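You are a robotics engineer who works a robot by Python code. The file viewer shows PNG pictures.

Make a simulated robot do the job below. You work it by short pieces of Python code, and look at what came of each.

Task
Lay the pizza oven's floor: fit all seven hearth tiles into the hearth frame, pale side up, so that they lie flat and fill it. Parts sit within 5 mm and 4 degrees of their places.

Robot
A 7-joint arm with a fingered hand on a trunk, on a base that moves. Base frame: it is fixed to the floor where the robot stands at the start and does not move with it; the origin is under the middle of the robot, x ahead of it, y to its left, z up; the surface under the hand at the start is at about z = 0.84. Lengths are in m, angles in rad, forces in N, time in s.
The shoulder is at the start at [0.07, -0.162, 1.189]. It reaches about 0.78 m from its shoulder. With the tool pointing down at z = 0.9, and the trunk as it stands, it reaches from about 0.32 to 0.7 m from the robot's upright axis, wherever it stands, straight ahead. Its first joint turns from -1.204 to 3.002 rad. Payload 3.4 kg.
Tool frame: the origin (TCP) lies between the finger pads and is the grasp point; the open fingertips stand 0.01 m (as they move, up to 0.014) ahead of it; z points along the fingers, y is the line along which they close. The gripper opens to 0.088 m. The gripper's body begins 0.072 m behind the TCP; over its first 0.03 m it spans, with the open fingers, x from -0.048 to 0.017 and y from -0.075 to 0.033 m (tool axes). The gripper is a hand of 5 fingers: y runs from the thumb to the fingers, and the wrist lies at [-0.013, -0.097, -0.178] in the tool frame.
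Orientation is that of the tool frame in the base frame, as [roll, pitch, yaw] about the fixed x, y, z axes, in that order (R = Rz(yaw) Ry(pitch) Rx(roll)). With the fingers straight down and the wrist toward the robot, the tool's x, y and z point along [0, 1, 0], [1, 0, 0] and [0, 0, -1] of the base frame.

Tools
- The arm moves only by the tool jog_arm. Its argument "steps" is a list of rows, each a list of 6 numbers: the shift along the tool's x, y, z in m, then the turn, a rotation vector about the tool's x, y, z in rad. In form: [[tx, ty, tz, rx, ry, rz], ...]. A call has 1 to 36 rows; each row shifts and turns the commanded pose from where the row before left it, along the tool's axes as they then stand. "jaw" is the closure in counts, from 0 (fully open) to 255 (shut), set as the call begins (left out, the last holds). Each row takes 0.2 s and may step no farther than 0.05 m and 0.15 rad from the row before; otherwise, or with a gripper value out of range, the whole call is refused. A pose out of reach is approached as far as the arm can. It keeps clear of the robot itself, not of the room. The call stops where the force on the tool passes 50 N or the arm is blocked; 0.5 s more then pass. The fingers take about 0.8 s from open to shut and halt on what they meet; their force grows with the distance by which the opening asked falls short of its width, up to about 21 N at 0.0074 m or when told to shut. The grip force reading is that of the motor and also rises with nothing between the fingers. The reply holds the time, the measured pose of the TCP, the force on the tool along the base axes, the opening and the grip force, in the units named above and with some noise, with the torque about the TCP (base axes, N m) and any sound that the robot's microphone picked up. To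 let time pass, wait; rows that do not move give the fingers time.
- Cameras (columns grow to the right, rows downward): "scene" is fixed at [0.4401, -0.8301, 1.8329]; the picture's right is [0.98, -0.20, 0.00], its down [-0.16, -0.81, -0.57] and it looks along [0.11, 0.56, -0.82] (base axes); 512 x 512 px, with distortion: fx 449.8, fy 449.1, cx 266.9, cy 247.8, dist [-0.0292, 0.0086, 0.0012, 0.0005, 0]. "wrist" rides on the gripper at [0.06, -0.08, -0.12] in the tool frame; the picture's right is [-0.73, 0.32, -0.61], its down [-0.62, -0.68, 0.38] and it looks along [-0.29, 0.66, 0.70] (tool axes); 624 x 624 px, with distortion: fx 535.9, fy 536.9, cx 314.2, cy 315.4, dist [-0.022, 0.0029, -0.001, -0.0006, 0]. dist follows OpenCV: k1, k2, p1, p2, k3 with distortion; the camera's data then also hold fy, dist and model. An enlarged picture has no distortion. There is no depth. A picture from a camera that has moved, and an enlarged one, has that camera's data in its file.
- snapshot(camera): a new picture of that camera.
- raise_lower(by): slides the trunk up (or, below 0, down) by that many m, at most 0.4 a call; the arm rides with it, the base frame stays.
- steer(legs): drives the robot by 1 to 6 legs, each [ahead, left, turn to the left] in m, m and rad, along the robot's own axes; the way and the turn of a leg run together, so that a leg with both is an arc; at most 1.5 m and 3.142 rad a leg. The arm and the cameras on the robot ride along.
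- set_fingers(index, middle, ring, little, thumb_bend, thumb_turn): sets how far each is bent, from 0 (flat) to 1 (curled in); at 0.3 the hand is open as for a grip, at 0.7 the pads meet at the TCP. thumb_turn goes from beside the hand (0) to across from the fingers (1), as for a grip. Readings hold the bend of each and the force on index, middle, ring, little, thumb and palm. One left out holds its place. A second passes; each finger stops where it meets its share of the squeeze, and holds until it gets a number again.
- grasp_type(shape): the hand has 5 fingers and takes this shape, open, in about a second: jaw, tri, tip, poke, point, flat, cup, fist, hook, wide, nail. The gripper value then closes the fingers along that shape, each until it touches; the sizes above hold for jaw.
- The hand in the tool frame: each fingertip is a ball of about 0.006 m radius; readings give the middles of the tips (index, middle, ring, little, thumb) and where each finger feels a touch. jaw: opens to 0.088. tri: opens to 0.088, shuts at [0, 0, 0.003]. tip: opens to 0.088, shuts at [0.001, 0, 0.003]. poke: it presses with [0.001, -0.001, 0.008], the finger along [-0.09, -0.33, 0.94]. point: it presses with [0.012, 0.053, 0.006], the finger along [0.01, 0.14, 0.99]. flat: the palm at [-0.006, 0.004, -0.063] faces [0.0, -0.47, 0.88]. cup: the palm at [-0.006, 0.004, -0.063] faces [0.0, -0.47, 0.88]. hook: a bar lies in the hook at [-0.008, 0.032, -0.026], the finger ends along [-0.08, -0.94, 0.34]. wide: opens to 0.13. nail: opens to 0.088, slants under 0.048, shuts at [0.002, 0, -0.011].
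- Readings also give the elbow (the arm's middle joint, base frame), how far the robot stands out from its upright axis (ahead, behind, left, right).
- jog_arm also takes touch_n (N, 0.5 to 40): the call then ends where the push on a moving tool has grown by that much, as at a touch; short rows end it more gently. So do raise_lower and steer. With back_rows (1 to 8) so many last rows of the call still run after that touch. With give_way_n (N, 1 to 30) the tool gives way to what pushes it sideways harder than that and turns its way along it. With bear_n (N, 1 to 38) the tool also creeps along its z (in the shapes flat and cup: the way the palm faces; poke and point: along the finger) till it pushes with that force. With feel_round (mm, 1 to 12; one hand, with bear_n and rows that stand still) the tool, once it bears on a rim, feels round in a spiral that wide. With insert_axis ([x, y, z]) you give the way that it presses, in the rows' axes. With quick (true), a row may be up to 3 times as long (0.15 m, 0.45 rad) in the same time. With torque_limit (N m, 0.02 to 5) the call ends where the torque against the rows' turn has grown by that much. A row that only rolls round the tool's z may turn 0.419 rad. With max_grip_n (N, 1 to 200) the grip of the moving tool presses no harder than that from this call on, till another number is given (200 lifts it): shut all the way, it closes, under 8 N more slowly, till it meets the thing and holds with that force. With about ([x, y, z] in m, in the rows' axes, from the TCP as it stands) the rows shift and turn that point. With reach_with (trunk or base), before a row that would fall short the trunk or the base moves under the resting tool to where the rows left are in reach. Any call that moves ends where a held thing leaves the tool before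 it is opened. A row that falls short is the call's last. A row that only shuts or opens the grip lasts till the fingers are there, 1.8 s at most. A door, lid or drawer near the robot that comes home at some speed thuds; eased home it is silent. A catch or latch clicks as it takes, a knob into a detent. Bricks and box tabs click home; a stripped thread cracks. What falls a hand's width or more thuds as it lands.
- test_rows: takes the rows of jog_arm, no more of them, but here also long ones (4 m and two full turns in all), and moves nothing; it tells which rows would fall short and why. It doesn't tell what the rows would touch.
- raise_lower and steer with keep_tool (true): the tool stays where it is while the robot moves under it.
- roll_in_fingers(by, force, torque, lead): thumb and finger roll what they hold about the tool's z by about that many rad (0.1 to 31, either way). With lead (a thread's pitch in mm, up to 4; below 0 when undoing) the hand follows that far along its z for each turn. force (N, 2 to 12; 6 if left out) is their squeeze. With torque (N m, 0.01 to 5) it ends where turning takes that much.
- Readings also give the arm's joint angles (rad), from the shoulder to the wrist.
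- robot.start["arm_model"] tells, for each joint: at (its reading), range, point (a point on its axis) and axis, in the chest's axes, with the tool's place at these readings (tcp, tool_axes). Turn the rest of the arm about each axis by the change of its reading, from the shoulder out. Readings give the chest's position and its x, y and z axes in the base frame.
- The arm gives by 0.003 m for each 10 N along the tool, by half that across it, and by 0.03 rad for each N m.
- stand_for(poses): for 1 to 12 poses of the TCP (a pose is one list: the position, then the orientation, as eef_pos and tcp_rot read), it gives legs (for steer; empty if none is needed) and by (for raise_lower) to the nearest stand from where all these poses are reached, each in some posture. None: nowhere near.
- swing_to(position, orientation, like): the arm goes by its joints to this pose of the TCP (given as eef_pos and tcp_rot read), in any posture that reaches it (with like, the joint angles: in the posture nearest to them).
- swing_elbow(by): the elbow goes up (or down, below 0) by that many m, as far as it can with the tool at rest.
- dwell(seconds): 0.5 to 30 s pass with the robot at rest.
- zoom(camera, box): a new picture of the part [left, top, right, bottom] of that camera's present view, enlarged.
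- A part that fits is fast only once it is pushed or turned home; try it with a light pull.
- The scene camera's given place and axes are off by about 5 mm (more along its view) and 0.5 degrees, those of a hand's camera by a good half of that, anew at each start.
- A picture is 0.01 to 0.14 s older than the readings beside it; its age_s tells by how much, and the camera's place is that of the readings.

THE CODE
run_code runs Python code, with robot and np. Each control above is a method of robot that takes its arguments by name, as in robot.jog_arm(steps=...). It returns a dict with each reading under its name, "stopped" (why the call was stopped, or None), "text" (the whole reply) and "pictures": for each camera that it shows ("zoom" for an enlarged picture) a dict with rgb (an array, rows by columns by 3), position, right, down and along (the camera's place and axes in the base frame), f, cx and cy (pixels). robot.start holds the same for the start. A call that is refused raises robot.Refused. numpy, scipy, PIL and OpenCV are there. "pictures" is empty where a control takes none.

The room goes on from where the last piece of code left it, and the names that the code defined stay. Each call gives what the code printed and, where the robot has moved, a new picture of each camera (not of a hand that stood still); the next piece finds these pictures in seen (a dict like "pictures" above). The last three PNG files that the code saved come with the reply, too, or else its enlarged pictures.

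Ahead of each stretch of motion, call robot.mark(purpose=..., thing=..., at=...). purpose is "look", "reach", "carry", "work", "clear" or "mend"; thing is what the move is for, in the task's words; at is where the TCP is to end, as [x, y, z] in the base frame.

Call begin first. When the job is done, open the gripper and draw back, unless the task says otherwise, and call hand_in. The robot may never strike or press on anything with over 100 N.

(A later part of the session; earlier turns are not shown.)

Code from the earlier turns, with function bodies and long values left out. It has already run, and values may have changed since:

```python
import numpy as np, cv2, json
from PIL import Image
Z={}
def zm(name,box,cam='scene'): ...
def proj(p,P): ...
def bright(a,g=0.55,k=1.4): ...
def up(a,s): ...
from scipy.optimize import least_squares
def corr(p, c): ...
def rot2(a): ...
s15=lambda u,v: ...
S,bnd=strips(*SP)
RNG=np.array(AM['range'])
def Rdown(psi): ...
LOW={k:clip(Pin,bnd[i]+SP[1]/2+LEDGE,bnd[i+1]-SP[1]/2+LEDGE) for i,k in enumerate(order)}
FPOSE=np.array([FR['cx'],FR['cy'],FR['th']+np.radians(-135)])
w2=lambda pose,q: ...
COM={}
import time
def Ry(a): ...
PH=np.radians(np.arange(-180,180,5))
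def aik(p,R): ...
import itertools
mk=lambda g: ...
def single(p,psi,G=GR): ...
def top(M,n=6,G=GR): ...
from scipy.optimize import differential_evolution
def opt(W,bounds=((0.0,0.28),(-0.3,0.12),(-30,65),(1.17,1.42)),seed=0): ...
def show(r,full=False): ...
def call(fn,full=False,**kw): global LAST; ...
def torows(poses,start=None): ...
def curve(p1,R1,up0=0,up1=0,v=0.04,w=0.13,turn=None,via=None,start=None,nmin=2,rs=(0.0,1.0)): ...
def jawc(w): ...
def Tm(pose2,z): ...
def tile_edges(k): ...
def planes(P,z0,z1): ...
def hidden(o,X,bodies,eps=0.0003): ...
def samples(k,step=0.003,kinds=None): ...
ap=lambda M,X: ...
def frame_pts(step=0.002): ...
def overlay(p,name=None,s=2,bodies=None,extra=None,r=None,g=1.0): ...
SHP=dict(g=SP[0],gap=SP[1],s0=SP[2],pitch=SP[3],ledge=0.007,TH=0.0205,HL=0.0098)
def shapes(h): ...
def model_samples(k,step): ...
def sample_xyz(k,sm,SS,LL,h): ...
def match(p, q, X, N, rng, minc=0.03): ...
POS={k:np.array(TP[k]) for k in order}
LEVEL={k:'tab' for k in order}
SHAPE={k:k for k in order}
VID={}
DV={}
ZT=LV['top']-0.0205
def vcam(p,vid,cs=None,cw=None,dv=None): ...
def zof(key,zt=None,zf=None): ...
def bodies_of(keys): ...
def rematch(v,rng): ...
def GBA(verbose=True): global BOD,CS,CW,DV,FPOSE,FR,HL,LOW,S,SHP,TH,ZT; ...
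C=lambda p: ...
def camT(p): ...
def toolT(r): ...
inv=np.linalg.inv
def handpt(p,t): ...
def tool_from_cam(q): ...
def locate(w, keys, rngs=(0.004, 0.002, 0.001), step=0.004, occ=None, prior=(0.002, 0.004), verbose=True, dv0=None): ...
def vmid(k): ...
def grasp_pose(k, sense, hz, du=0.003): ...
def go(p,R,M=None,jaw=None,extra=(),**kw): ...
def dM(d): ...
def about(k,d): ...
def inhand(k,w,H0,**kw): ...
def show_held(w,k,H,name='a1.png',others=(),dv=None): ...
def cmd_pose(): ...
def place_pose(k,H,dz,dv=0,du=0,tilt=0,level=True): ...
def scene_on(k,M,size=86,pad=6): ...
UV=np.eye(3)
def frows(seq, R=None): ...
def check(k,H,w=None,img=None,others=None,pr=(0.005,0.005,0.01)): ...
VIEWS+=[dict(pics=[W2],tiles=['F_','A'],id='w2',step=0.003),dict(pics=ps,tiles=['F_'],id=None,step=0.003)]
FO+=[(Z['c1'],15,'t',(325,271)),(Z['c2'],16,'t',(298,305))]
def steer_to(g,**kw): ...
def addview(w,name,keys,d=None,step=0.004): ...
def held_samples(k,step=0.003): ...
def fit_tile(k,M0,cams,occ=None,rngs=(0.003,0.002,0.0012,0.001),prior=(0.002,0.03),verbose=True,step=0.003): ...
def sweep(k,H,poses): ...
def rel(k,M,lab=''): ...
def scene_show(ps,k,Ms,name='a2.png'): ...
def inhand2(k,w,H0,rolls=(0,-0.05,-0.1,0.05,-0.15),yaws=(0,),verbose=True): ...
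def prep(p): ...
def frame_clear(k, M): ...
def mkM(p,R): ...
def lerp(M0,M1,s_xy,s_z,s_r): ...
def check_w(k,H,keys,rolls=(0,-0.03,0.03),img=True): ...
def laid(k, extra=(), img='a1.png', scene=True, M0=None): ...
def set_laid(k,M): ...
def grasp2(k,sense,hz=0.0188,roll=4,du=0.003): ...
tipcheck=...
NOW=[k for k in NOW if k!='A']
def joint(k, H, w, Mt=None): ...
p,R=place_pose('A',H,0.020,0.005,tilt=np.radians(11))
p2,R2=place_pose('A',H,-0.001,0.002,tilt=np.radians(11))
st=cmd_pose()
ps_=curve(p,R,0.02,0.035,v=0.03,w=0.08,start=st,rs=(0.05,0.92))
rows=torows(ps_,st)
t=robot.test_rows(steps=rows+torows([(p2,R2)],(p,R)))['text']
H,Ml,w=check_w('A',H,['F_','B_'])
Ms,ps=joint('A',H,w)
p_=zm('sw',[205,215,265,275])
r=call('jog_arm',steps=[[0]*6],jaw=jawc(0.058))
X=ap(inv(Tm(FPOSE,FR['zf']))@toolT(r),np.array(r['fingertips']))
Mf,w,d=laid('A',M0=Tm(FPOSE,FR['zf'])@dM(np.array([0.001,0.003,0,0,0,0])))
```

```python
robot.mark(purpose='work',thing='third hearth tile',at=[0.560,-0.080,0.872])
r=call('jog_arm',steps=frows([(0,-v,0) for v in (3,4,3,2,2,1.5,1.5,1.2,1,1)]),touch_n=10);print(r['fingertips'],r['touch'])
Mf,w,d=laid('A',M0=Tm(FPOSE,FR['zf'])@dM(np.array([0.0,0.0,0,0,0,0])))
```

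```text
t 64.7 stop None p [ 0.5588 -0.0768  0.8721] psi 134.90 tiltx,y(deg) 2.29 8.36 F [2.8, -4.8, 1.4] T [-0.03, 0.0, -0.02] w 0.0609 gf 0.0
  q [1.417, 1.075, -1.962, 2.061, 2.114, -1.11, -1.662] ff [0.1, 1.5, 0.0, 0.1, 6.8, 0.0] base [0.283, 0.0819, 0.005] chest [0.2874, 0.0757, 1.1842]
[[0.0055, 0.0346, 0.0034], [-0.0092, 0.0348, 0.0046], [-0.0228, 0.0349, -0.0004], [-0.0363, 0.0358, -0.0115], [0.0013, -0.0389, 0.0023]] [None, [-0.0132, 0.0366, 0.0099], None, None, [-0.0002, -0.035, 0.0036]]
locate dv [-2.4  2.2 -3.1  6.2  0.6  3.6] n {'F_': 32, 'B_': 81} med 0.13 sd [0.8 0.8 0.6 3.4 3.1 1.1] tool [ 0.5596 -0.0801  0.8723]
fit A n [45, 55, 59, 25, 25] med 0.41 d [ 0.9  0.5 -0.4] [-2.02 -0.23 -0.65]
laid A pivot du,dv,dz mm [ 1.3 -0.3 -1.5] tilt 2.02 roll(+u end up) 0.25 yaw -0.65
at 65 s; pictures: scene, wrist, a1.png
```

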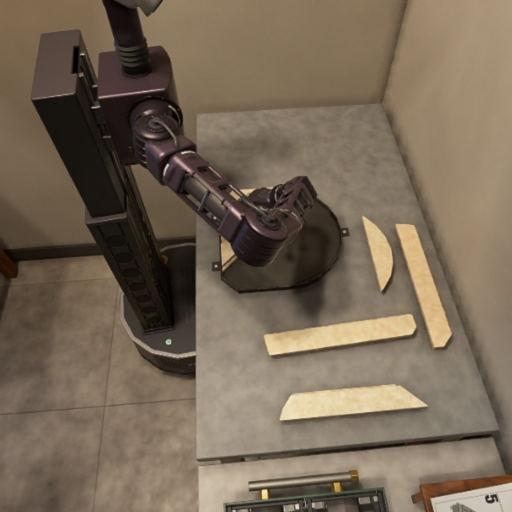

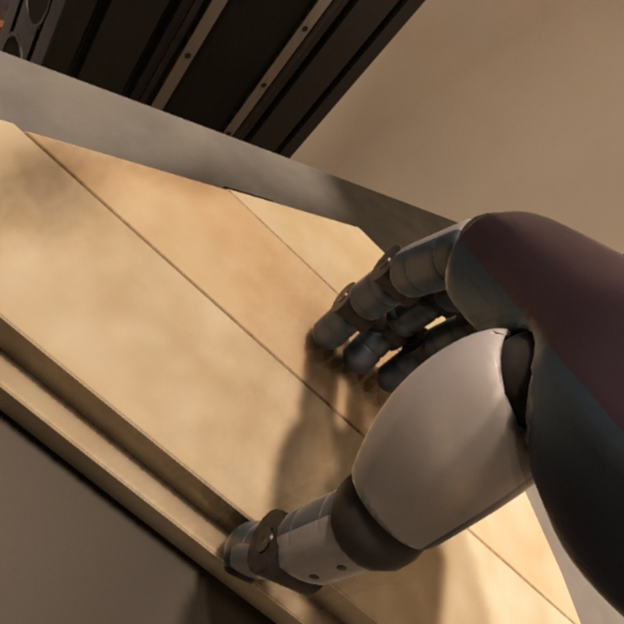

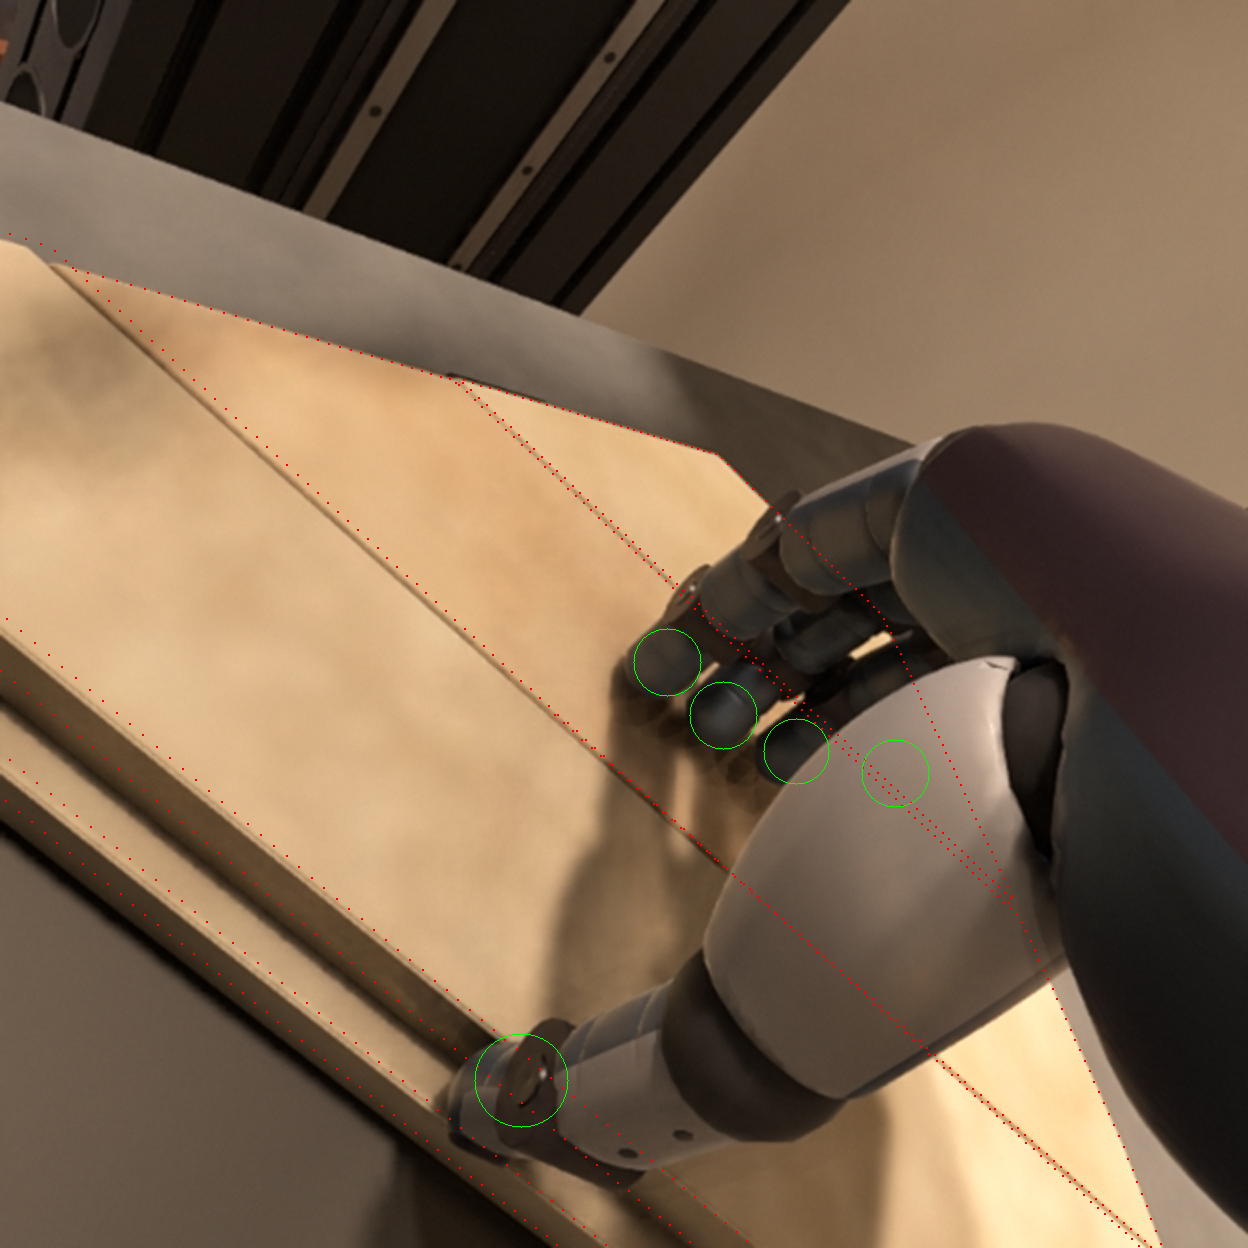

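```python
def survey(keys,w=None,pics=None,rngs=(0.003,0.002,0.0012,0.0008),extra=(),dv0=None,sig=0.003):
    # planar poses of laid tiles (and the wrist picture's pose error) fitted together
    allk=list(keys)+list(extra);vs=[dict(pics=pics,tiles=allk,id=None,step=0.003)] if pics else []
    if w is not None: vs.append(dict(pics=[w],tiles=allk,id='tmp',step=0.003))
    DV['tmp']=np.zeros(6) if dv0 is None else dv0;P0={k:POS[k].copy() for k in keys}
    for rng in rngs:
        for v in vs: rematch(v,rng)
        ms=[(v['id'],m,sample_xyz(SHAPE[m[1]],m[2],S,LOW,SHP)[0]) for v in vs for m in v['m']]
        def res(x):
            pos=dict(POS);pos.update(zip(keys,x[6:].reshape(-1,3)));r=[x[:3]/0.001,x[3:6]/0.002]+[(pos[k]-P0[k])/[sig,sig,0.02] for k in keys]
            for vid,m,X in ms:
                q=corr(m[0],CW+x[:6]) if vid else C(m[0]);r.append(((proj(q,ap(Tm(pos[m[1]],zof(m[1])),X))-m[3])*m[4]).sum(1)/m[5]/np.maximum(0.0007,0.8/m[5]))
            return np.concatenate(r)
        s=least_squares(res,np.r_[DV['tmp'],np.ravel([POS[k] for k in keys])],x_scale=1e-3,loss='soft_l1',f_scale=0.6);DV['tmp']=s.x[:6];POS.update(zip(keys,s.x[6:].reshape(-1,3)))
    d=DV.pop('tmp');print('dv',np.round(d*1000,1),'med',round(float(np.median(np.abs(s.fun))),2),{k:sum(len(m[2]) for _,m,_ in ms if m[1]==k) for k in allk})
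    for k in keys: rel(SHAPE[k],Tm(POS[k],FR['zf']),'laid')
    return d
def frame_pics(): return [robot.zoom(camera='scene',box=[u,v,u+86,v+86])['pictures']['zoom'] for u in(208,266) for v in(176,216)]
set_laid('A',Tm(FPOSE,FR['zf'])@dM(np.array([0.001,0.0015,0,0,0,0])))
pics=frame_pics();d=survey(['F_','B_','A_'],w,pics)
DV['show']=d;VID[id(w)]='show';BOD=bodies_of(NOW);overlay(w,'a1.png');VID.pop(id(w));DV.pop('show');overlay(pics[1],'a2.png',g=0.7)
```

```text
dv [-1.   0.3 -0.5 -0.2  0.1  2.9] med 0.1 {'F_': 54, 'B_': 131, 'A_': 180}
laid F pivot du,dv,dz mm [ 0.6 -0.3  0. ] tilt -0.00 roll(+u end up) 0.00 yaw -0.51
laid B pivot du,dv,dz mm [-1.1 -1.1  0. ] tilt -0.00 roll(+u end up) 0.00 yaw -0.03
laid A pivot du,dv,dz mm [ 1. -1.  0.] tilt -0.00 roll(+u end up) 0.00 yaw -0.03
at 65 s; pictures: a1.png, a2.png
```

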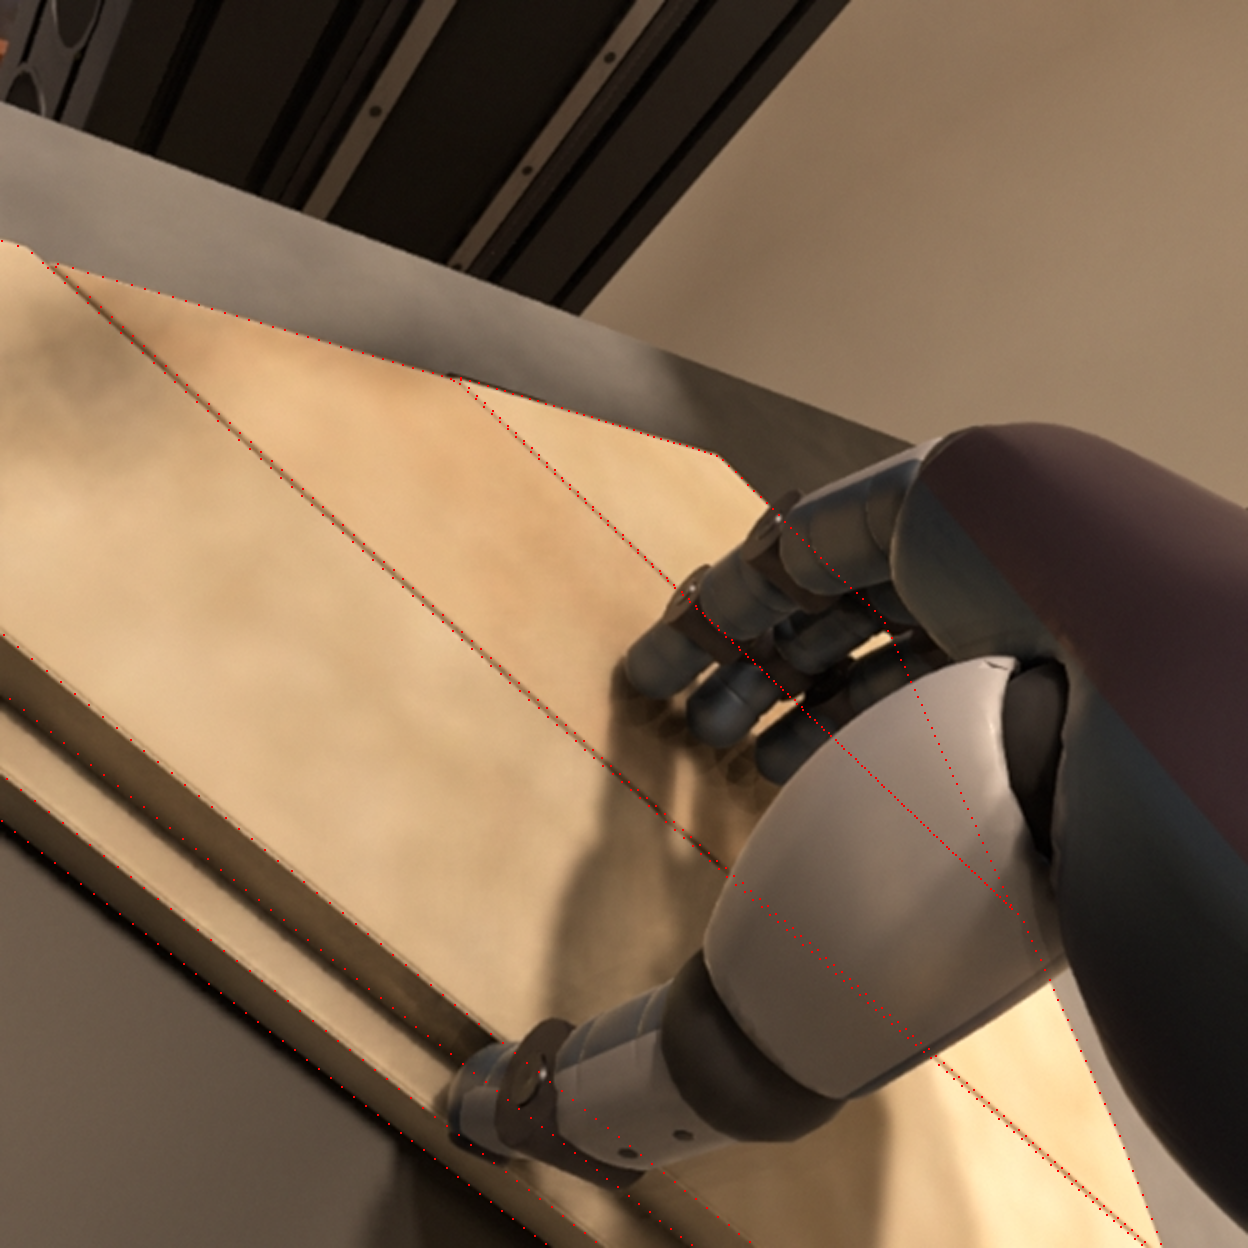

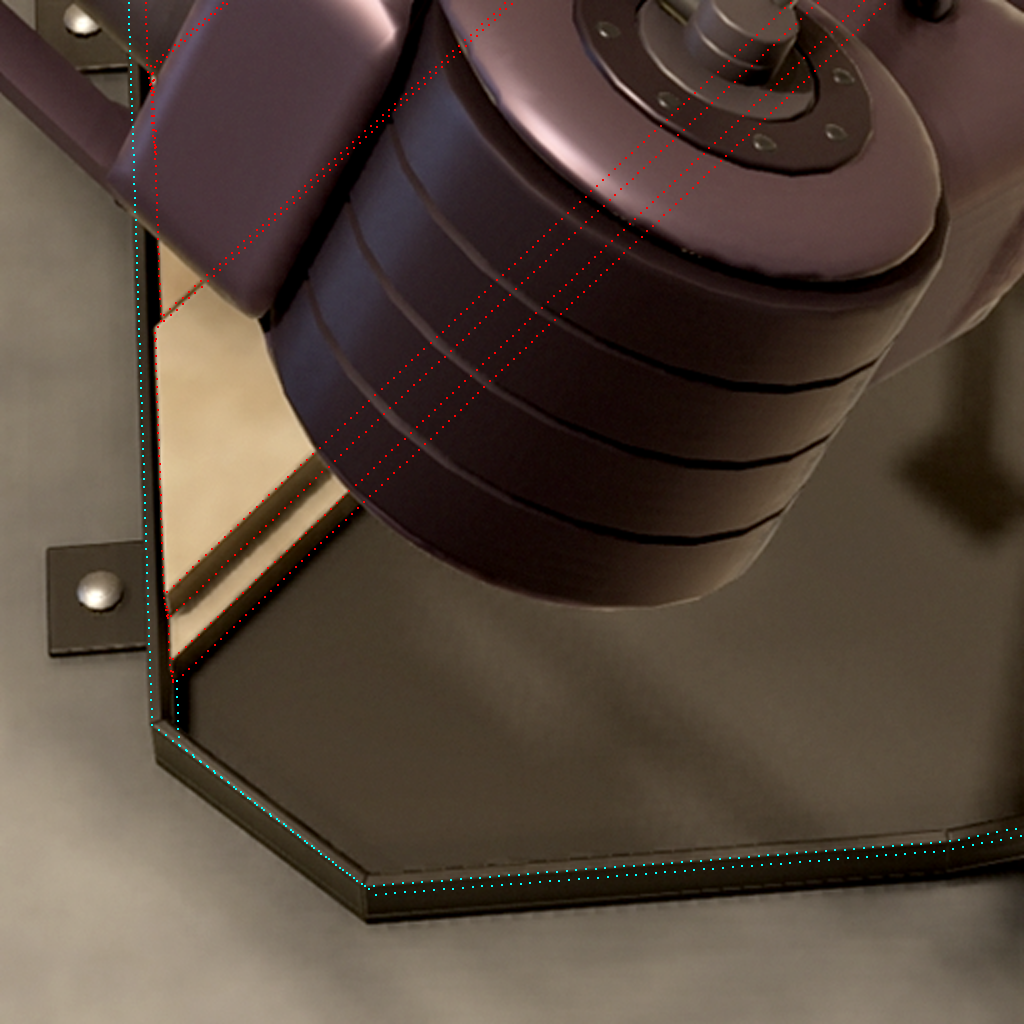

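```python
def margR(st,p,R):
    bx,by,h,z=st;Rz=np.eye(3);Rz[:2,:2]=rot2(h);a=aik(Rz.T@(p-[bx,by,z]),Rz.T@R)
    if a is None: return np.full(len(PH),-1.),None
    Q,E=a;m=np.minimum(Q-RNG[:,0],RNG[:,1]-Q);m[:,3]=np.minimum(m[:,3],Q[:,3]-0.25)
    m=np.minimum(m.min(1),(E[:,2]+z-0.97)*4);return m,Q
def pathR(st,wps,det=False):
    best=None;L=[]
    for p,R in wps:
        m,Q=margR(st,p,R)
        if Q is None: return -1
        best=m if best is None else np.minimum(m,np.where(np.abs(Q[:,None]-Qp[None]).max(2)<0.9,best[None],-1).max(1));Qp=Q
        L.append((round(m.max(),2),round(np.degrees(PH[m.argmax()])),np.round(Q[m.argmax()],2)))
        if best.max()<-0.1 and not det: return best.max()
    return L if det else best.max()
def plan(k,sense,turn,n=8,yaw=4):
    p,R=grasp2(k,sense);Hh=inv(mkM(p,R))@Tm(POS[k],ZT)@about(k,np.array([0,0,0,0,0,-np.radians(yaw)]));p2,R2=place_pose(k,Hh,0,0,tilt=np.radians(11))
    c=curve(p2+[0,0,0.02],R2,0.02,0.02,start=(p+[0,0,0.04],R),turn=np.radians(turn),v=0.02,w=0.05);return [(p,R)]+[c[i] for i in np.linspace(0,len(c)-1,n).astype(int)]+[(p2,R2)]
PLN={'E':plan('E',1,-138),'D':plan('D',1,-45,5),'G':plan('G',1,-135),'C':plan('C',1,-44,5),'Ef':plan('E',-1,222,11),'Gf':plan('G',-1,225,11)}
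cur=(0.28,0.11,0,1.19)
for k in PLN: print(k,'here',round(pathR(mk(cur),PLN[k]),2),[round(pathR(mk((0.28,0.11,0,z)),PLN[k]),2) for z in(1.25,1.3,1.36)])
def optR(W,bounds=((0.05,0.30),(-0.30,0.12),(-25,50),(1.12,1.42)),seed=0,it=18):
    def f(g):
        v=1
        for w_ in W:
            v=min(v,pathR(mk(g),w_))
            if v<-0.1:break
        return -v
    r=differential_evolution(f,bounds,maxiter=it,popsize=12,seed=seed,polish=False,tol=0.001);return round(-r.fun,2),np.round(r.x,3)
for ks in (['E'],['D'],['G'],['C'],['E','D','G','C']): print(ks,optR([PLN[k] for k in ks]))
```

```text
E here -1 [-1, -1, -1]
D here 0.02 [-1, -1, -1]
G here -1 [-1, -1, -1]
C here 0.24 [np.float64(0.35), np.float64(0.39), np.float64(0.51)]
Ef here -0.09 [np.float64(0.09), np.float64(0.29), np.float64(0.35)]
Gf here -0.0 [np.float64(0.04), -1, -1]
['E'] (np.float64(0.27), array([ 0.188, -0.203,  4.83 ,  1.121]))
['D'] (np.float64(0.24), array([ 0.248, -0.144, -7.239,  1.12 ]))
['G'] (np.float64(0.26), array([ 0.253, -0.232, -1.01 ,  1.167]))
['C'] (np.float64(0.67), array([ 0.233,  0.103, 27.227,  1.341]))
['E', 'D', 'G', 'C'] (np.float64(0.2), array([ 0.217, -0.28 , 12.741,  1.129]))
at 65 s; pictures: none, as the robot has not moved
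```

```python
rs=[]
for g in itertools.product((0.21,0.23,0.25,0.27),(-0.26,-0.23,-0.2,-0.17),(-5,0,5,10),(1.13,1.185)):
    m=[pathR(mk(g),PLN[k]) for k in 'EDGC'];rs.append((round(min(m),2),np.round(m,2).tolist(),g))
rs.sort(reverse=True)
for x in rs[:6]: print(x)
for x in [x for x in rs if x[2][3]>1.15][:6]: print(x)
g=[x for x in rs if x[2][3]>1.15][0][2]
for k in 'EDG':
    print(k)
    for x in pathR(mk(g),PLN[k],True): print('  ',x)
```

```text
(np.float64(0.16), [0.16, 0.23, 0.18, 0.21], (0.23, -0.26, 10, 1.13))
(np.float64(0.14), [0.16, 0.24, 0.14, 0.23], (0.23, -0.23, 5, 1.13))
(np.float64(0.13), [0.13, 0.19, 0.22, 0.24], (0.23, -0.26, 5, 1.13))
(np.float64(0.12), [0.12, 0.22, 0.15, 0.27], (0.25, -0.2, -5, 1.13))
(np.float64(0.12), [0.12, 0.21, 0.19, 0.26], (0.25, -0.23, 0, 1.13))
(np.float64(0.11), [0.17, 0.14, 0.11, 0.25], (0.23, -0.2, 0, 1.13))
(np.float64(0.1), [0.1, 0.17, 0.23, 0.25], (0.25, -0.23, 0, 1.185))
(np.float64(0.1), [0.1, 0.17, 0.22, 0.24], (0.23, -0.26, 10, 1.185))
(np.float64(0.09), [0.09, 0.16, 0.23, 0.23], (0.25, -0.26, 5, 1.185))
(np.float64(0.07), [0.07, 0.15, 0.18, 0.22], (0.23, -0.2, 5, 1.185))
(np.float64(0.06), [0.06, 0.13, 0.21, 0.21], (0.23, -0.23, 10, 1.185))
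(np.float64(0.05), [0.05, 0.13, 0.22, 0.24], (0.25, -0.2, 0, 1.185))
E
   (np.float64(0.52), 70, array([ 1.49,  0.91, -1.97,  1.47,  2.31, -0.89, -1.36]))
   (np.float64(0.5), 70, array([ 1.63,  0.94, -2.04,  1.55,  2.33, -0.91, -1.28]))
   (np.float64(0.65), 80, array([ 1.49,  1.01, -1.8 ,  1.82,  1.85, -0.77, -0.56]))
   (np.float64(0.48), 75, array([ 1.63,  0.94, -1.99,  2.04,  1.31, -0.64,  0.34]))
   (np.float64(0.33), 65, array([ 1.79,  0.7 , -2.21,  2.19,  0.8 , -0.78,  1.38]))
   (np.float64(0.3), 60, array([ 1.83,  0.43, -2.23,  2.22,  0.78, -1.02,  1.95]))
   (np.float64(0.29), 50, array([ 1.91,  0.08, -2.27,  2.13,  1.01, -1.11,  2.46]))
   (np.float64(0.24), 45, array([ 1.95, -0.16, -2.25,  1.98,  1.3 , -1.13,  2.72]))
   (np.float64(0.1), 50, array([ 1.85, -0.3 , -2.18,  1.76,  1.51, -1.26,  2.89]))
   (np.float64(0.1), 55, array([ 1.75, -0.28, -2.17,  1.73,  1.43, -1.31,  2.9 ]))
D
   (np.float64(0.2), -180, array([ 1.1 , -0.1 , -0.05,  0.45, -0.1 , -0.91,  0.28]))
   (np.float64(0.44), 60, array([ 1.55,  0.15, -2.12,  0.69,  1.53, -0.68,  0.89]))
   (np.float64(0.44), 65, array([ 1.64,  0.25, -2.06,  1.25,  1.14, -0.98,  1.58]))
   (np.float64(0.31), 55, array([ 1.78,  0.14, -2.21,  1.55,  1.22, -1.1 ,  2.09]))
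   (np.float64(0.26), 45, array([ 1.9 , -0.06, -2.3 ,  1.73,  1.4 , -1.12,  2.53]))
   (np.float64(0.18), 45, array([ 1.9 , -0.21, -2.27,  1.79,  1.49, -1.16,  2.82]))
   (np.float64(0.17), 50, array([ 1.8 , -0.19, -2.25,  1.77,  1.41, -1.22,  2.83]))
G
   (np.float64(0.32), 60, array([ 1.58,  1.11, -2.17,  1.23,  2.54, -1.1 , -1.77]))
   (np.float64(0.27), 65, array([ 1.71,  1.16, -2.18,  1.32,  2.48, -1.14, -1.64]))
   (np.float64(0.53), 75, array([ 1.59,  1.26, -1.93,  1.65,  2.15, -0.88, -1.04]))
   (np.float64(0.6), 80, array([ 1.46,  1.26, -1.76,  1.91,  1.65, -0.73, -0.24]))
   (np.float64(0.41), 75, array([ 1.66,  1.12, -2.02,  2.1 ,  1.1 , -0.72,  0.71]))
   (np.float64(0.33), 65, array([ 1.81,  0.79, -2.24,  2.18,  0.8 , -0.92,  1.61]))
   (np.float64(0.3), 60, array([ 1.83,  0.49, -2.24,  2.14,  0.9 , -1.11,  2.11]))
   (np.float64(0.27), 50, array([ 1.9 ,  0.16, -2.3 ,  1.98,  1.16, -1.12,  2.49]))
   (np.float64(0.26), 45, array([ 1.88, -0.1 , -2.31,  1.74,  1.46, -1.13,  2.69]))
   (np.float64(0.23), 45, array([ 1.83, -0.12, -2.34,  1.71,  1.42, -1.12,  2.71]))
at 65 s; pictures: none, as the robot has not moved
```

```python
for k in 'EDGC':
    rs=[(round(pathR(mk(g),PLN[k]),2),g) for g in itertools.product((0.13,0.16,0.19,0.22,0.25,0.28),(-0.22,-0.17,-0.12,-0.07,-0.02),(-8,0,8),(1.185,))]
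    rs.sort(reverse=True);print(k,[(float(a),g[:3]) for a,g in rs[:7]])
for k in 'EG':
  for g in ((0.19,-0.15,0,1.185),(0.17,-0.05,0,1.185),(0.15,0.03,0,1.185),(0.2,0.05,0,1.185),(0.22,-0.2,0,1.185)):
    print(k,g,'pick',round(margR(mk(g),*PLN[k][0])[0].max(),2),'place',round(margR(mk(g),*PLN[k][-1])[0].max(),2))
```

```text
E [(0.22, (0.16, -0.22, 8)), (0.21, (0.19, -0.17, 0)), (0.2, (0.16, -0.17, 8)), (0.19, (0.19, -0.22, 8)), (0.19, (0.16, -0.22, 0)), (0.17, (0.19, -0.22, 0)), (0.16, (0.19, -0.17, -8))]
D [(0.15, (0.25, -0.22, 0)), (0.13, (0.22, -0.12, 8)), (0.13, (0.22, -0.17, 8)), (0.12, (0.25, -0.17, 0)), (0.12, (0.22, -0.07, 8)), (0.11, (0.25, -0.02, 0)), (0.11, (0.25, -0.07, 0))]
G [(0.23, (0.25, -0.22, 0)), (0.21, (0.22, -0.22, 8)), (0.2, (0.25, -0.22, 8)), (0.2, (0.25, -0.22, -8)), (0.2, (0.22, -0.22, 0)), (0.19, (0.28, -0.17, -8)), (0.18, (0.28, -0.22, 0))]
C [(0.32, (0.19, -0.02, -8)), (0.32, (0.16, -0.02, 0)), (0.3, (0.19, -0.07, -8)), (0.29, (0.19, -0.02, 0)), (0.29, (0.16, -0.07, 0)), (0.28, (0.22, -0.02, -8)), (0.28, (0.22, -0.12, -8))]
E (0.19, -0.15, 0, 1.185) pick 0.23 place 0.2
E (0.17, -0.05, 0, 1.185) pick -1.0 place 0.19
E (0.15, 0.03, 0, 1.185) pick -1.0 place 0.18
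E (0.2, 0.05, 0, 1.185) pick -1.0 place 0.12
E (0.22, -0.2, 0, 1.185) pick 0.39 place 0.15
G (0.19, -0.15, 0, 1.185) pick -1.0 place 0.23
G (0.17, -0.05, 0, 1.185) pick -1.0 place 0.24
G (0.15, 0.03, 0, 1.185) pick -1.0 place 0.29
G (0.2, 0.05, 0, 1.185) pick -1.0 place 0.23
G (0.22, -0.2, 0, 1.185) pick 0.15 place 0.26
at 65 s; pictures: none, as the robot has not moved
```

```python
robot.mark(purpose='clear',thing='third hearth tile',at=[0.66,-0.11,0.925])
st=cmd_pose();ps_=[(st[0]+UV@np.array(x)/1000,st[1]) for x in ((0,3,0.5),(0,6,4),(0,8,13))]
pE,RE=grasp2('E',1)
ps_+=curve([0.66,-0.11,0.925],Rdown(np.radians(112)),0.04,0.0,start=ps_[-1],rs=(0.1,1),v=0.035)[1:]
r=call('jog_arm',steps=torows(ps_,st),jaw=jawc(0.065))
robot.mark(purpose='reach',thing='fourth hearth tile',at=[float(x) for x in pE])
r=steer_to((0.245,-0.22,0,1.19))
```

```text
t 67.0 stop None p [ 0.6605 -0.1097  0.924 ] psi 111.98 tiltx,y(deg) 0.40 0.21 F [-0.1, 0.1, -0.3] T [0.03, -0.05, 0.0] w 0.0651 gf 0.0
  q [1.541, 1.133, -1.85, 1.894, 2.131, -1.112, -1.424] ff [0.0, 0.0, 0.0, 0.0, 0.0, 0.0] base [0.283, 0.0819, 0.005] chest [0.2857, 0.078, 1.1907]
leg [-0.0653 -0.3281] -0.005 to [ 0.219 -0.246  0.     1.19 ]
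t 69.9 stop None p [ 0.5916 -0.4469  0.9233] psi 111.52 tiltx,y(deg) 0.40 0.15 F [0.7, 0.8, 0.3] T [-0.01, -0.02, 0.01] w 0.0651 gf 0.0
  q [1.541, 1.134, -1.85, 1.895, 2.131, -1.112, -1.426] ff [0.1, 0.0, 0.1, 0.1, 0.1, 0.0] base [0.2196, -0.2504, -0.009] chest [0.2192, -0.256, 1.1898]
at 70 s; pictures: scene, wrist
```

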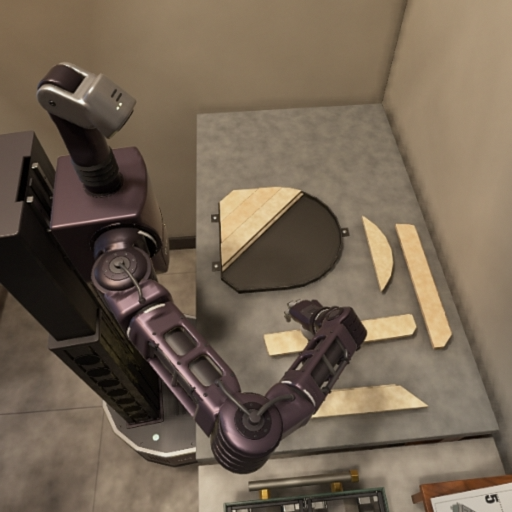

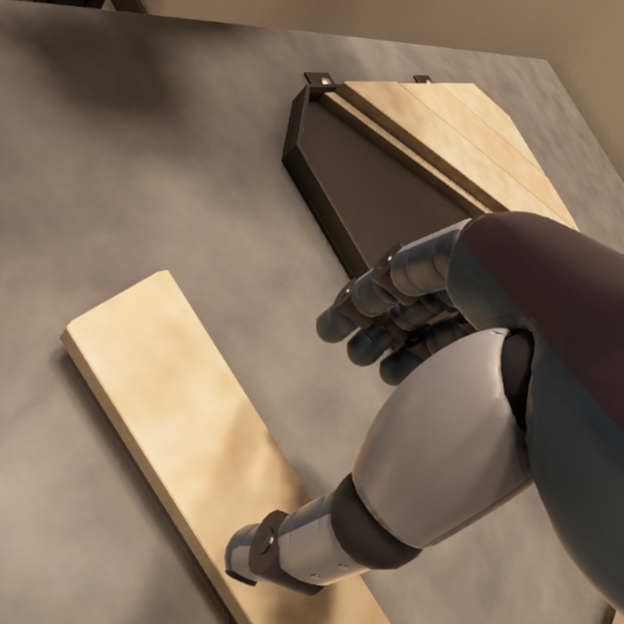

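```python
w=seen['wrist'];pics=frame_pics();d=survey(['F_','B_','A_'],w,pics,extra=['E'])
zm('c3',[260,60,364,164],'wrist');zm('c4',[255,110,359,214],'wrist')
BOD=bodies_of(NOW);Image.fromarray(np.vstack([np.hstack([overlay(pics[j+i],None,s=1.5,g=0.7) for i in(0,2)]) for j in(0,1)])).save('a2.png')
Image.fromarray(up(bright(Z['c3']['rgb']),1.5)).save('a1.png')
```

```text
dv [ 0.8  0.4  0.3  0.7 -1.   2.6] med 0.18 {'F_': 187, 'B_': 313, 'A_': 775, 'E': 86}
laid F pivot du,dv,dz mm [ 0.7 -0.6  0. ] tilt -0.00 roll(+u end up) 0.00 yaw 0.04
laid B pivot du,dv,dz mm [-0.8 -1.3  0. ] tilt -0.00 roll(+u end up) 0.00 yaw 0.14
laid A pivot du,dv,dz mm [ 0.8 -1.5  0. ] tilt -0.00 roll(+u end up) 0.00 yaw 0.18
c3 {'position': array([ 0.5657, -0.5438,  1.0443]), 'right': array([0.5607, 0.5659, 0.6044]), 'down': array([ 0.8276, -0.4041, -0.3895]), 'along': array([ 0.0239,  0.7186, -0.695 ]), 'f': 3197.4, 'cx': 324.6, 'cy': 1526.4, 'age_s': 0.029, 'rgb': (624, 624, 3)}
c4 {'position': array([ 0.5657, -0.5438,  1.0443]), 'right': array([0.5607, 0.5659, 0.6044]), 'down': array([ 0.8276, -0.4041, -0.3895]), 'along': array([ 0.0239,  0.7186, -0.695 ]), 'f': 3207.5, 'cx': 354.7, 'cy': 1229.9, 'age_s': 0.029, 'rgb': (624, 624, 3)}
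at 70 s; pictures: c4.png, a2.png, a1.png
```

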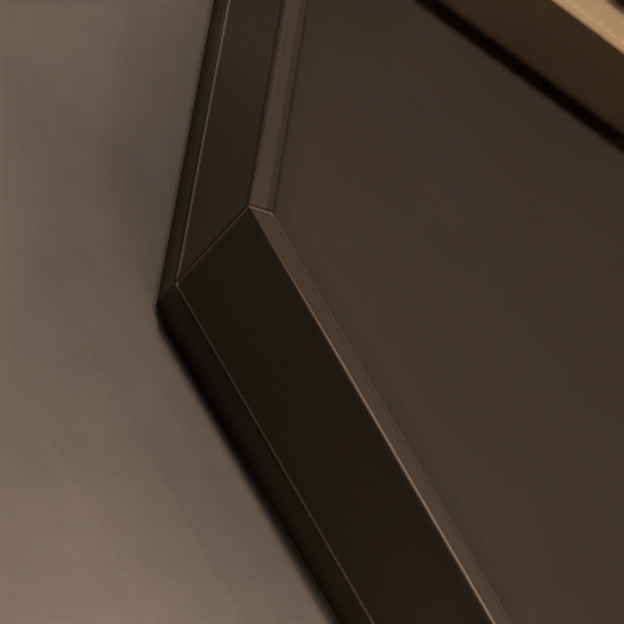

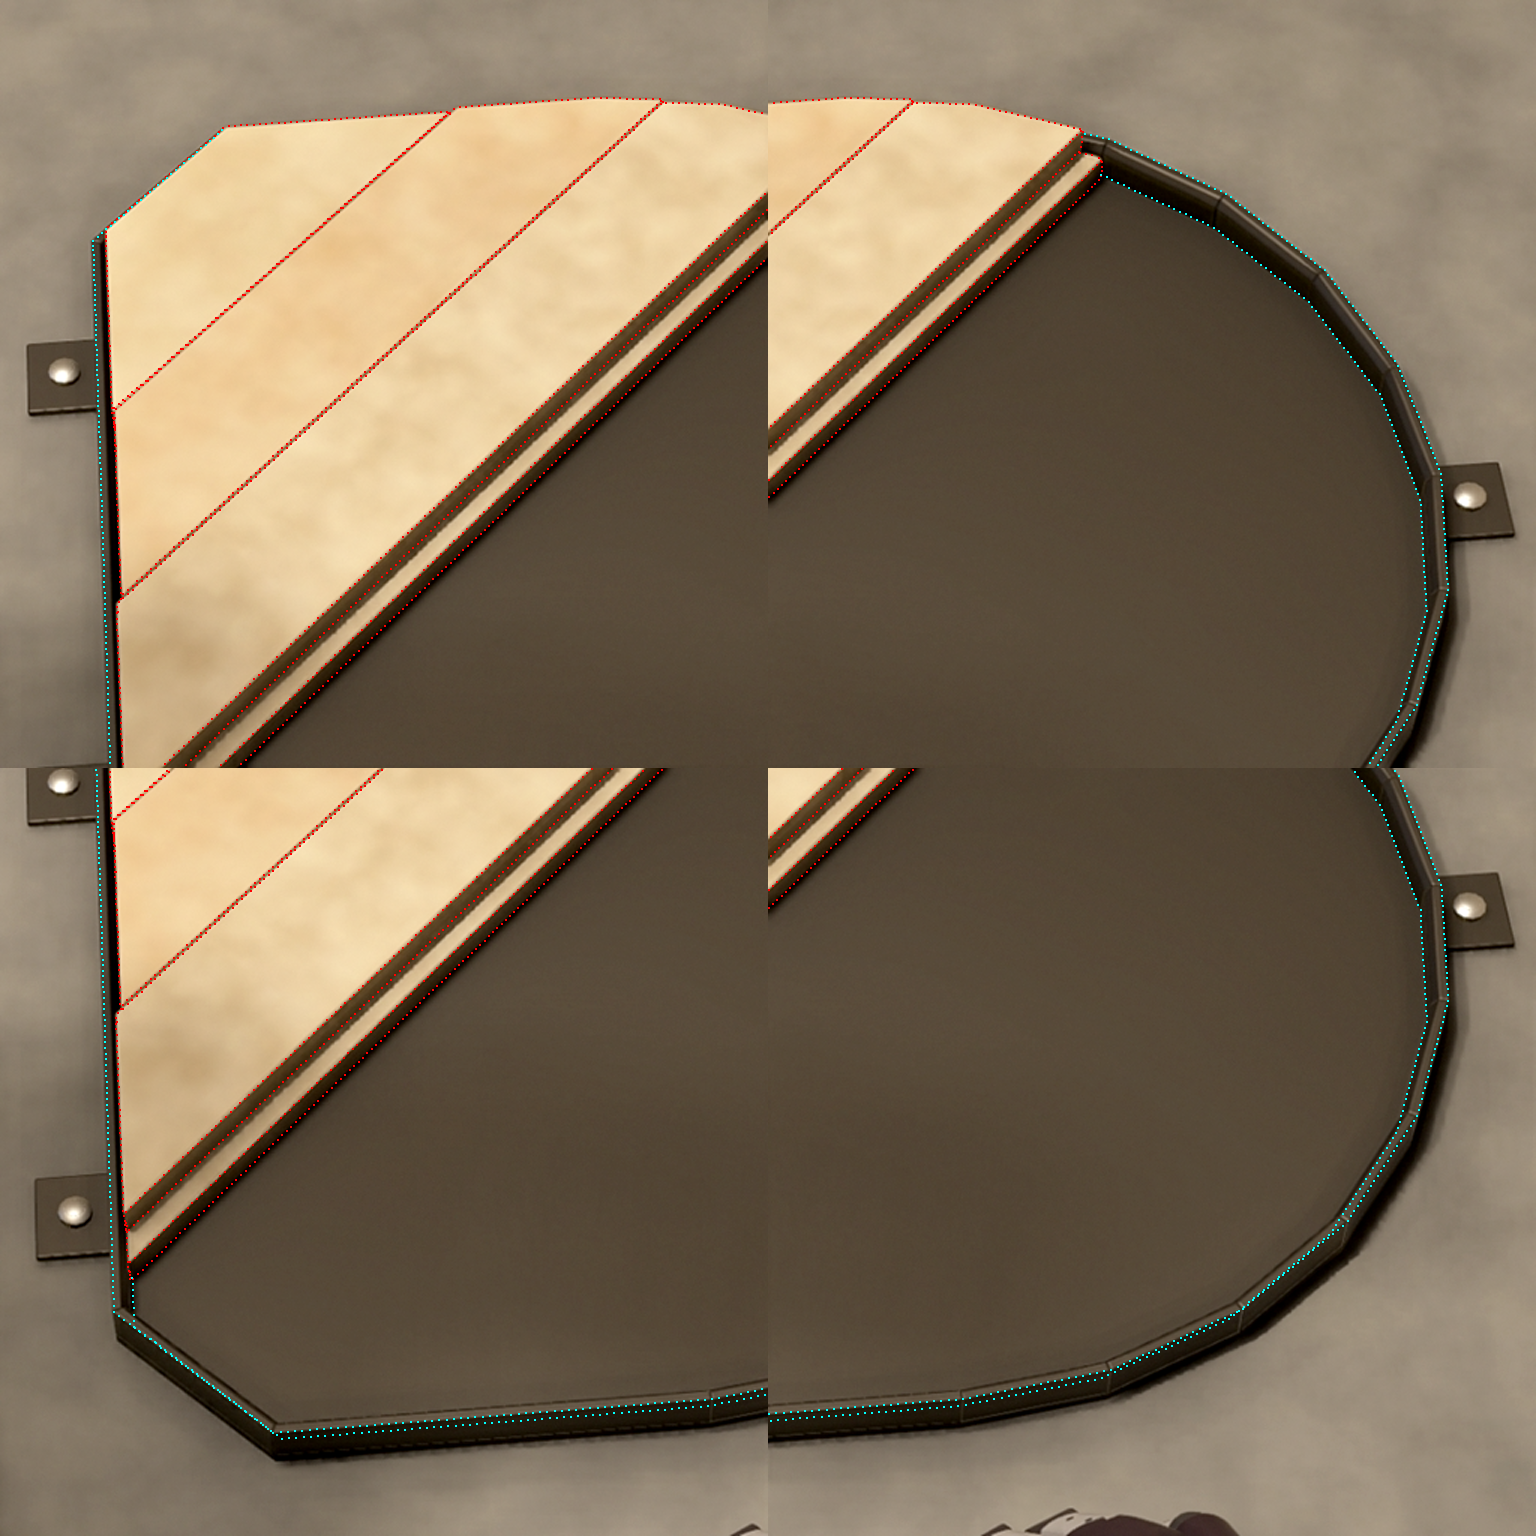

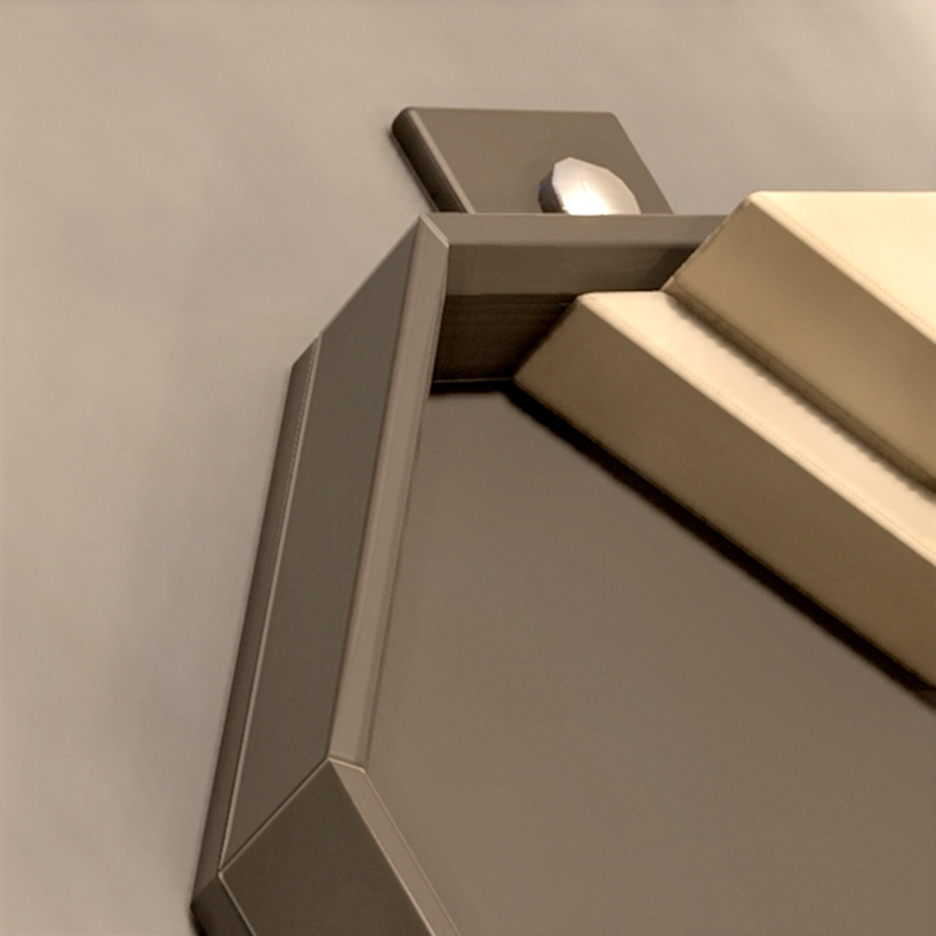

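```python
for k,(du,dv,yw) in {'F':(1.2,0.3,0.53),'B':(0,1.2,0)}.items():
    c=np.r_[COM[k][0],LOW[k][:,1].max()];a=FPOSE[2]+np.radians(yw);POS[k+'0']=np.r_[w2(FPOSE,c+np.array([du,dv])/1000)-rot2(a)@c,a];LEVEL[k+'0']='floor';SHAPE[k+'0']=k
for v in VIEWS: v['tiles']=[{'F_':'F0','B_':'B0'}.get(x,x) for x in v['tiles']]
for k in 'FBA': POS[k+'1']=POS[k+'_'].copy();LEVEL[k+'1']='floor';SHAPE[k+'1']=k
addview(w,'w6',['F1','B1','A1','E'],d);VIEWS.append(dict(pics=pics,tiles=['F1','B1','A1'],id=None,step=0.008))
VID[id(Z['c3'])]='w6';FO+=[(Z['c3'],14,'t',s15(421,213)),(Z['c3'],13,'t',s15(329,757))]
t0=time.time()
for v in VIEWS: rematch(v,0.0015)
GBA();print(time.time()-t0)
for k in 'FBA': POS[k+'_']=POS[k+'1'].copy();rel(k,Tm(POS[k+'_'],FR['zf']),'laid')
pE,RE=grasp2('E',1,hz=0.0175);st=cmd_pose()
ps_=curve(pE+[0,0,0.028],RE,0.0,0.03,start=st,rs=(0,0.9),v=0.03)[:-1]+[(pE+[0,0,z],RE) for z in (0.025,0.016,0.008,0.003,0.0005)]
rows=torows(ps_,st);print(len(rows),robot.test_rows(steps=rows)['text'])
PLN['E']=plan('E',1,-138);print(robot.test_rows(steps=torows(PLN['E'],st))['text'])
```

```text
CS [ 0.0046 -0.002   0.0001 -0.0038 -0.0041  0.0001] CW [-0.0021 -0.0017 -0.0043  0.0046 -0.0052 -0.0002]
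{'cx': 0.618, 'cy': -0.1337, 'th': -0.1106, 'R': 0.1601, 'L': 0.1601, 'c': 0.0401, 'Rx': 0.1601, 'w': 0.0048, 'zf': 0.8466, 'zt': 0.8589}
{'g': 0.0006, 'gap': 0.0012, 's0': -0.1456, 'pitch': 0.0503, 'ledge': 0.0071, 'TH': 0.02, 'HL': 0.0088} ZT 0.8427238030250389 sd 0.0007342825781845342 [0.0004 0.0004]
{'w0': [0.3, -0.3, 1.9, -0.4, 1.1, -0.5], 'w1': [-0.5, 0.4, -0.7, 0.6, -0.7, -0.0], 'w1b': [0.2, -1.3, -0.9, 0.1, 0.2, 0.3], 'w2': [-0.1, 0.3, 0.1, -0.5, -1.0, -0.1], 'w3': [0.0, -0.0, 0.8, -0.2, -0.6, 2.1], 'w4': [0.2, 0.2, -1.0, -0.5, 0.3, -1.0], 'w5': [-1.7, 0.2, -1.4, 1.2, 2.3, -3.6], 'w6': [0.3, 0.0, 0.3, 0.2, -1.1, 2.8]}
{(0, 'A'): (144, 0.08), (0, 'B'): (98, 0.06), (0, 'C'): (61, 0.03), (0, 'D'): (166, 0.04), (0, 'F'): (55, 0.05), (0, 'E'): (116, 0.06), (0, 'G'): (118, 0.05), (1, 'B'): (97, 0.4), (1, 'A'): (93, 0.2), (1, 'E'): (17, 0.14), (1, 'D'): (15, 0.35), (1, 'G'): (19, 0.06), (1, 'C'): (15, 0.33), (2, 'F'): (81, 0.07), (2, 'E'): (154, 0.08), (2, 'G'): (100, 0.07), (3, 'F'): (82, 0.05), (3, 'E'): (153, 0.07), (3, 'G'): (95, 0.1), (4, 'F0'): (108, 0.06), (4, 'A'): (52, 0.07), (5, 'F0'): (145, 0.07), (6, 'A'): (182, 0.06), (7, 'B'): (72, 0.07), (8, 'F0'): (58, 0.11), (8, 'B0'): (103, 0.09), (8, 'A'): (37, 0.08), (9, 'F1'): (47, 0.07), (9, 'B1'): (28, 0.11), (9, 'A1'): (99, 0.06), (9, 'E'): (65, 0.13), (10, 'F1'): (45, 0.21), (10, 'B1'): (100, 0.18), (10, 'A1'): (240, 0.09)}
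10.909930944442749
laid F pivot du,dv,dz mm [ 0.5 -0.7  0. ] tilt -0.00 roll(+u end up) 0.00 yaw 0.08
laid B pivot du,dv,dz mm [-1.  -1.4  0. ] tilt -0.00 roll(+u end up) 0.00 yaw 0.14
laid A pivot du,dv,dz mm [ 0.8 -1.6  0. ] tilt -0.00 roll(+u end up) 0.00 yaw 0.19
11 every row is in reach
fingertips at the last pose, as now bent (base frame): [[0.687, -0.41, 0.858], [0.701, -0.409, 0.857], [0.715, -0.41, 0.859], [0.729, -0.41, 0.87], [0.688, -0.487, 0.858]]
every row is in reach
fingertips at the last pose, as now bent (base frame): [[0.624, -0.155, 0.861], [0.614, -0.165, 0.86], [0.604, -0.175, 0.862], [0.596, -0.186, 0.872], [0.569, -0.103, 0.876]]
at 70 s; pictures: scene, wrist
```

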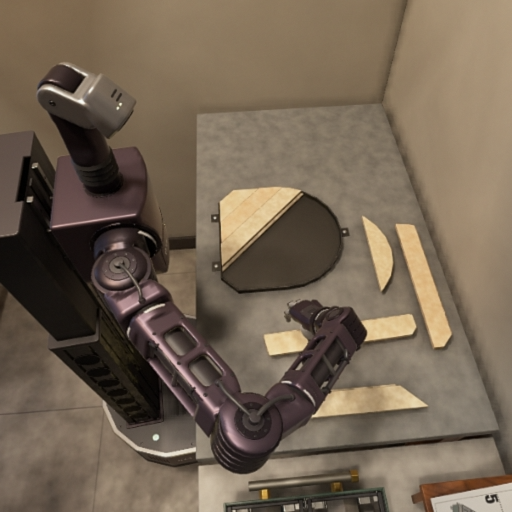

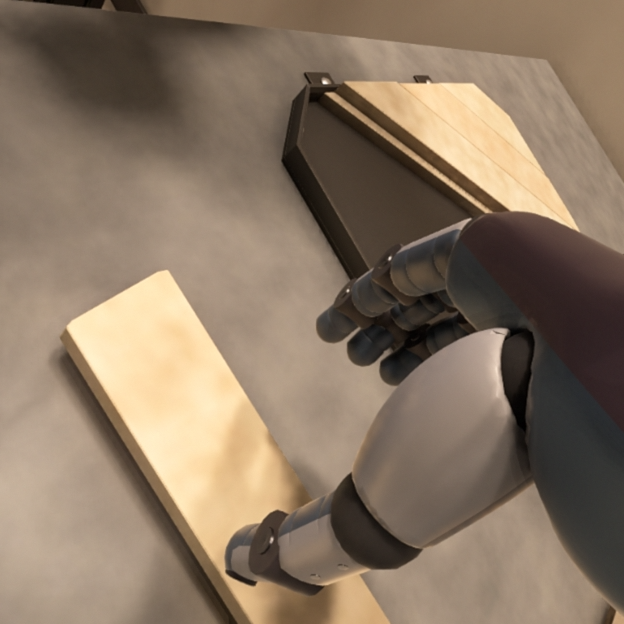

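```python
pE,RE=grasp2('E',1,hz=0.0190,roll=4.5,du=0.004);st=cmd_pose()
ps_=curve(pE+[0,0,0.028],RE,0.0,0.03,start=st,rs=(0,0.9),v=0.03)[:-1]+[(pE+[0,0,z],RE) for z in (0.025,0.016,0.008,0.003,0.0)]
r=call('jog_arm',steps=torows(ps_,st)+[[0]*6]);w,M,d=tipcheck('E',['E','A_','B_','F_'])
```

```text
t 72.4 stop None p [ 0.6899 -0.4485  0.8616] psi 87.02 tiltx,y(deg) 4.64 0.26 F [0.0, 0.5, -0.5] T [-0.02, -0.01, -0.02] w 0.0651 gf 0.1
  q [1.374, 0.915, -1.808, 1.436, 2.21, -0.96, -1.311] ff [0.1, 0.0, 0.0, 0.1, 0.0, 0.0] base [0.2196, -0.2504, -0.009] chest [0.2207, -0.255, 1.192]
locate dv [-0.5  0.4  0.8 -0.7 -0.3  0.4] n {'E': 46} med 0.03 sd [1.7 1.3 0.8 3.9 3.9 2.3] tool [ 0.6899 -0.4477  0.8621]
vision depth of tips mm [ 3.4  4.8  2.6 -8.6  3.5] top centre in tool [-3.4 -0.1 -0.9] yaw 0.11
reading depth of tips mm [ 3.9  5.3  3.  -8.2  4.1] top centre in tool [-3.3  0.7 -1.4] yaw 0.25
camera depth of tips mm [ 2.3  3.7  1.5 -9.7  2.5] top centre in tool [-3.5 -0.2  0.2] yaw 0.08
at 72 s; pictures: scene, wrist
```

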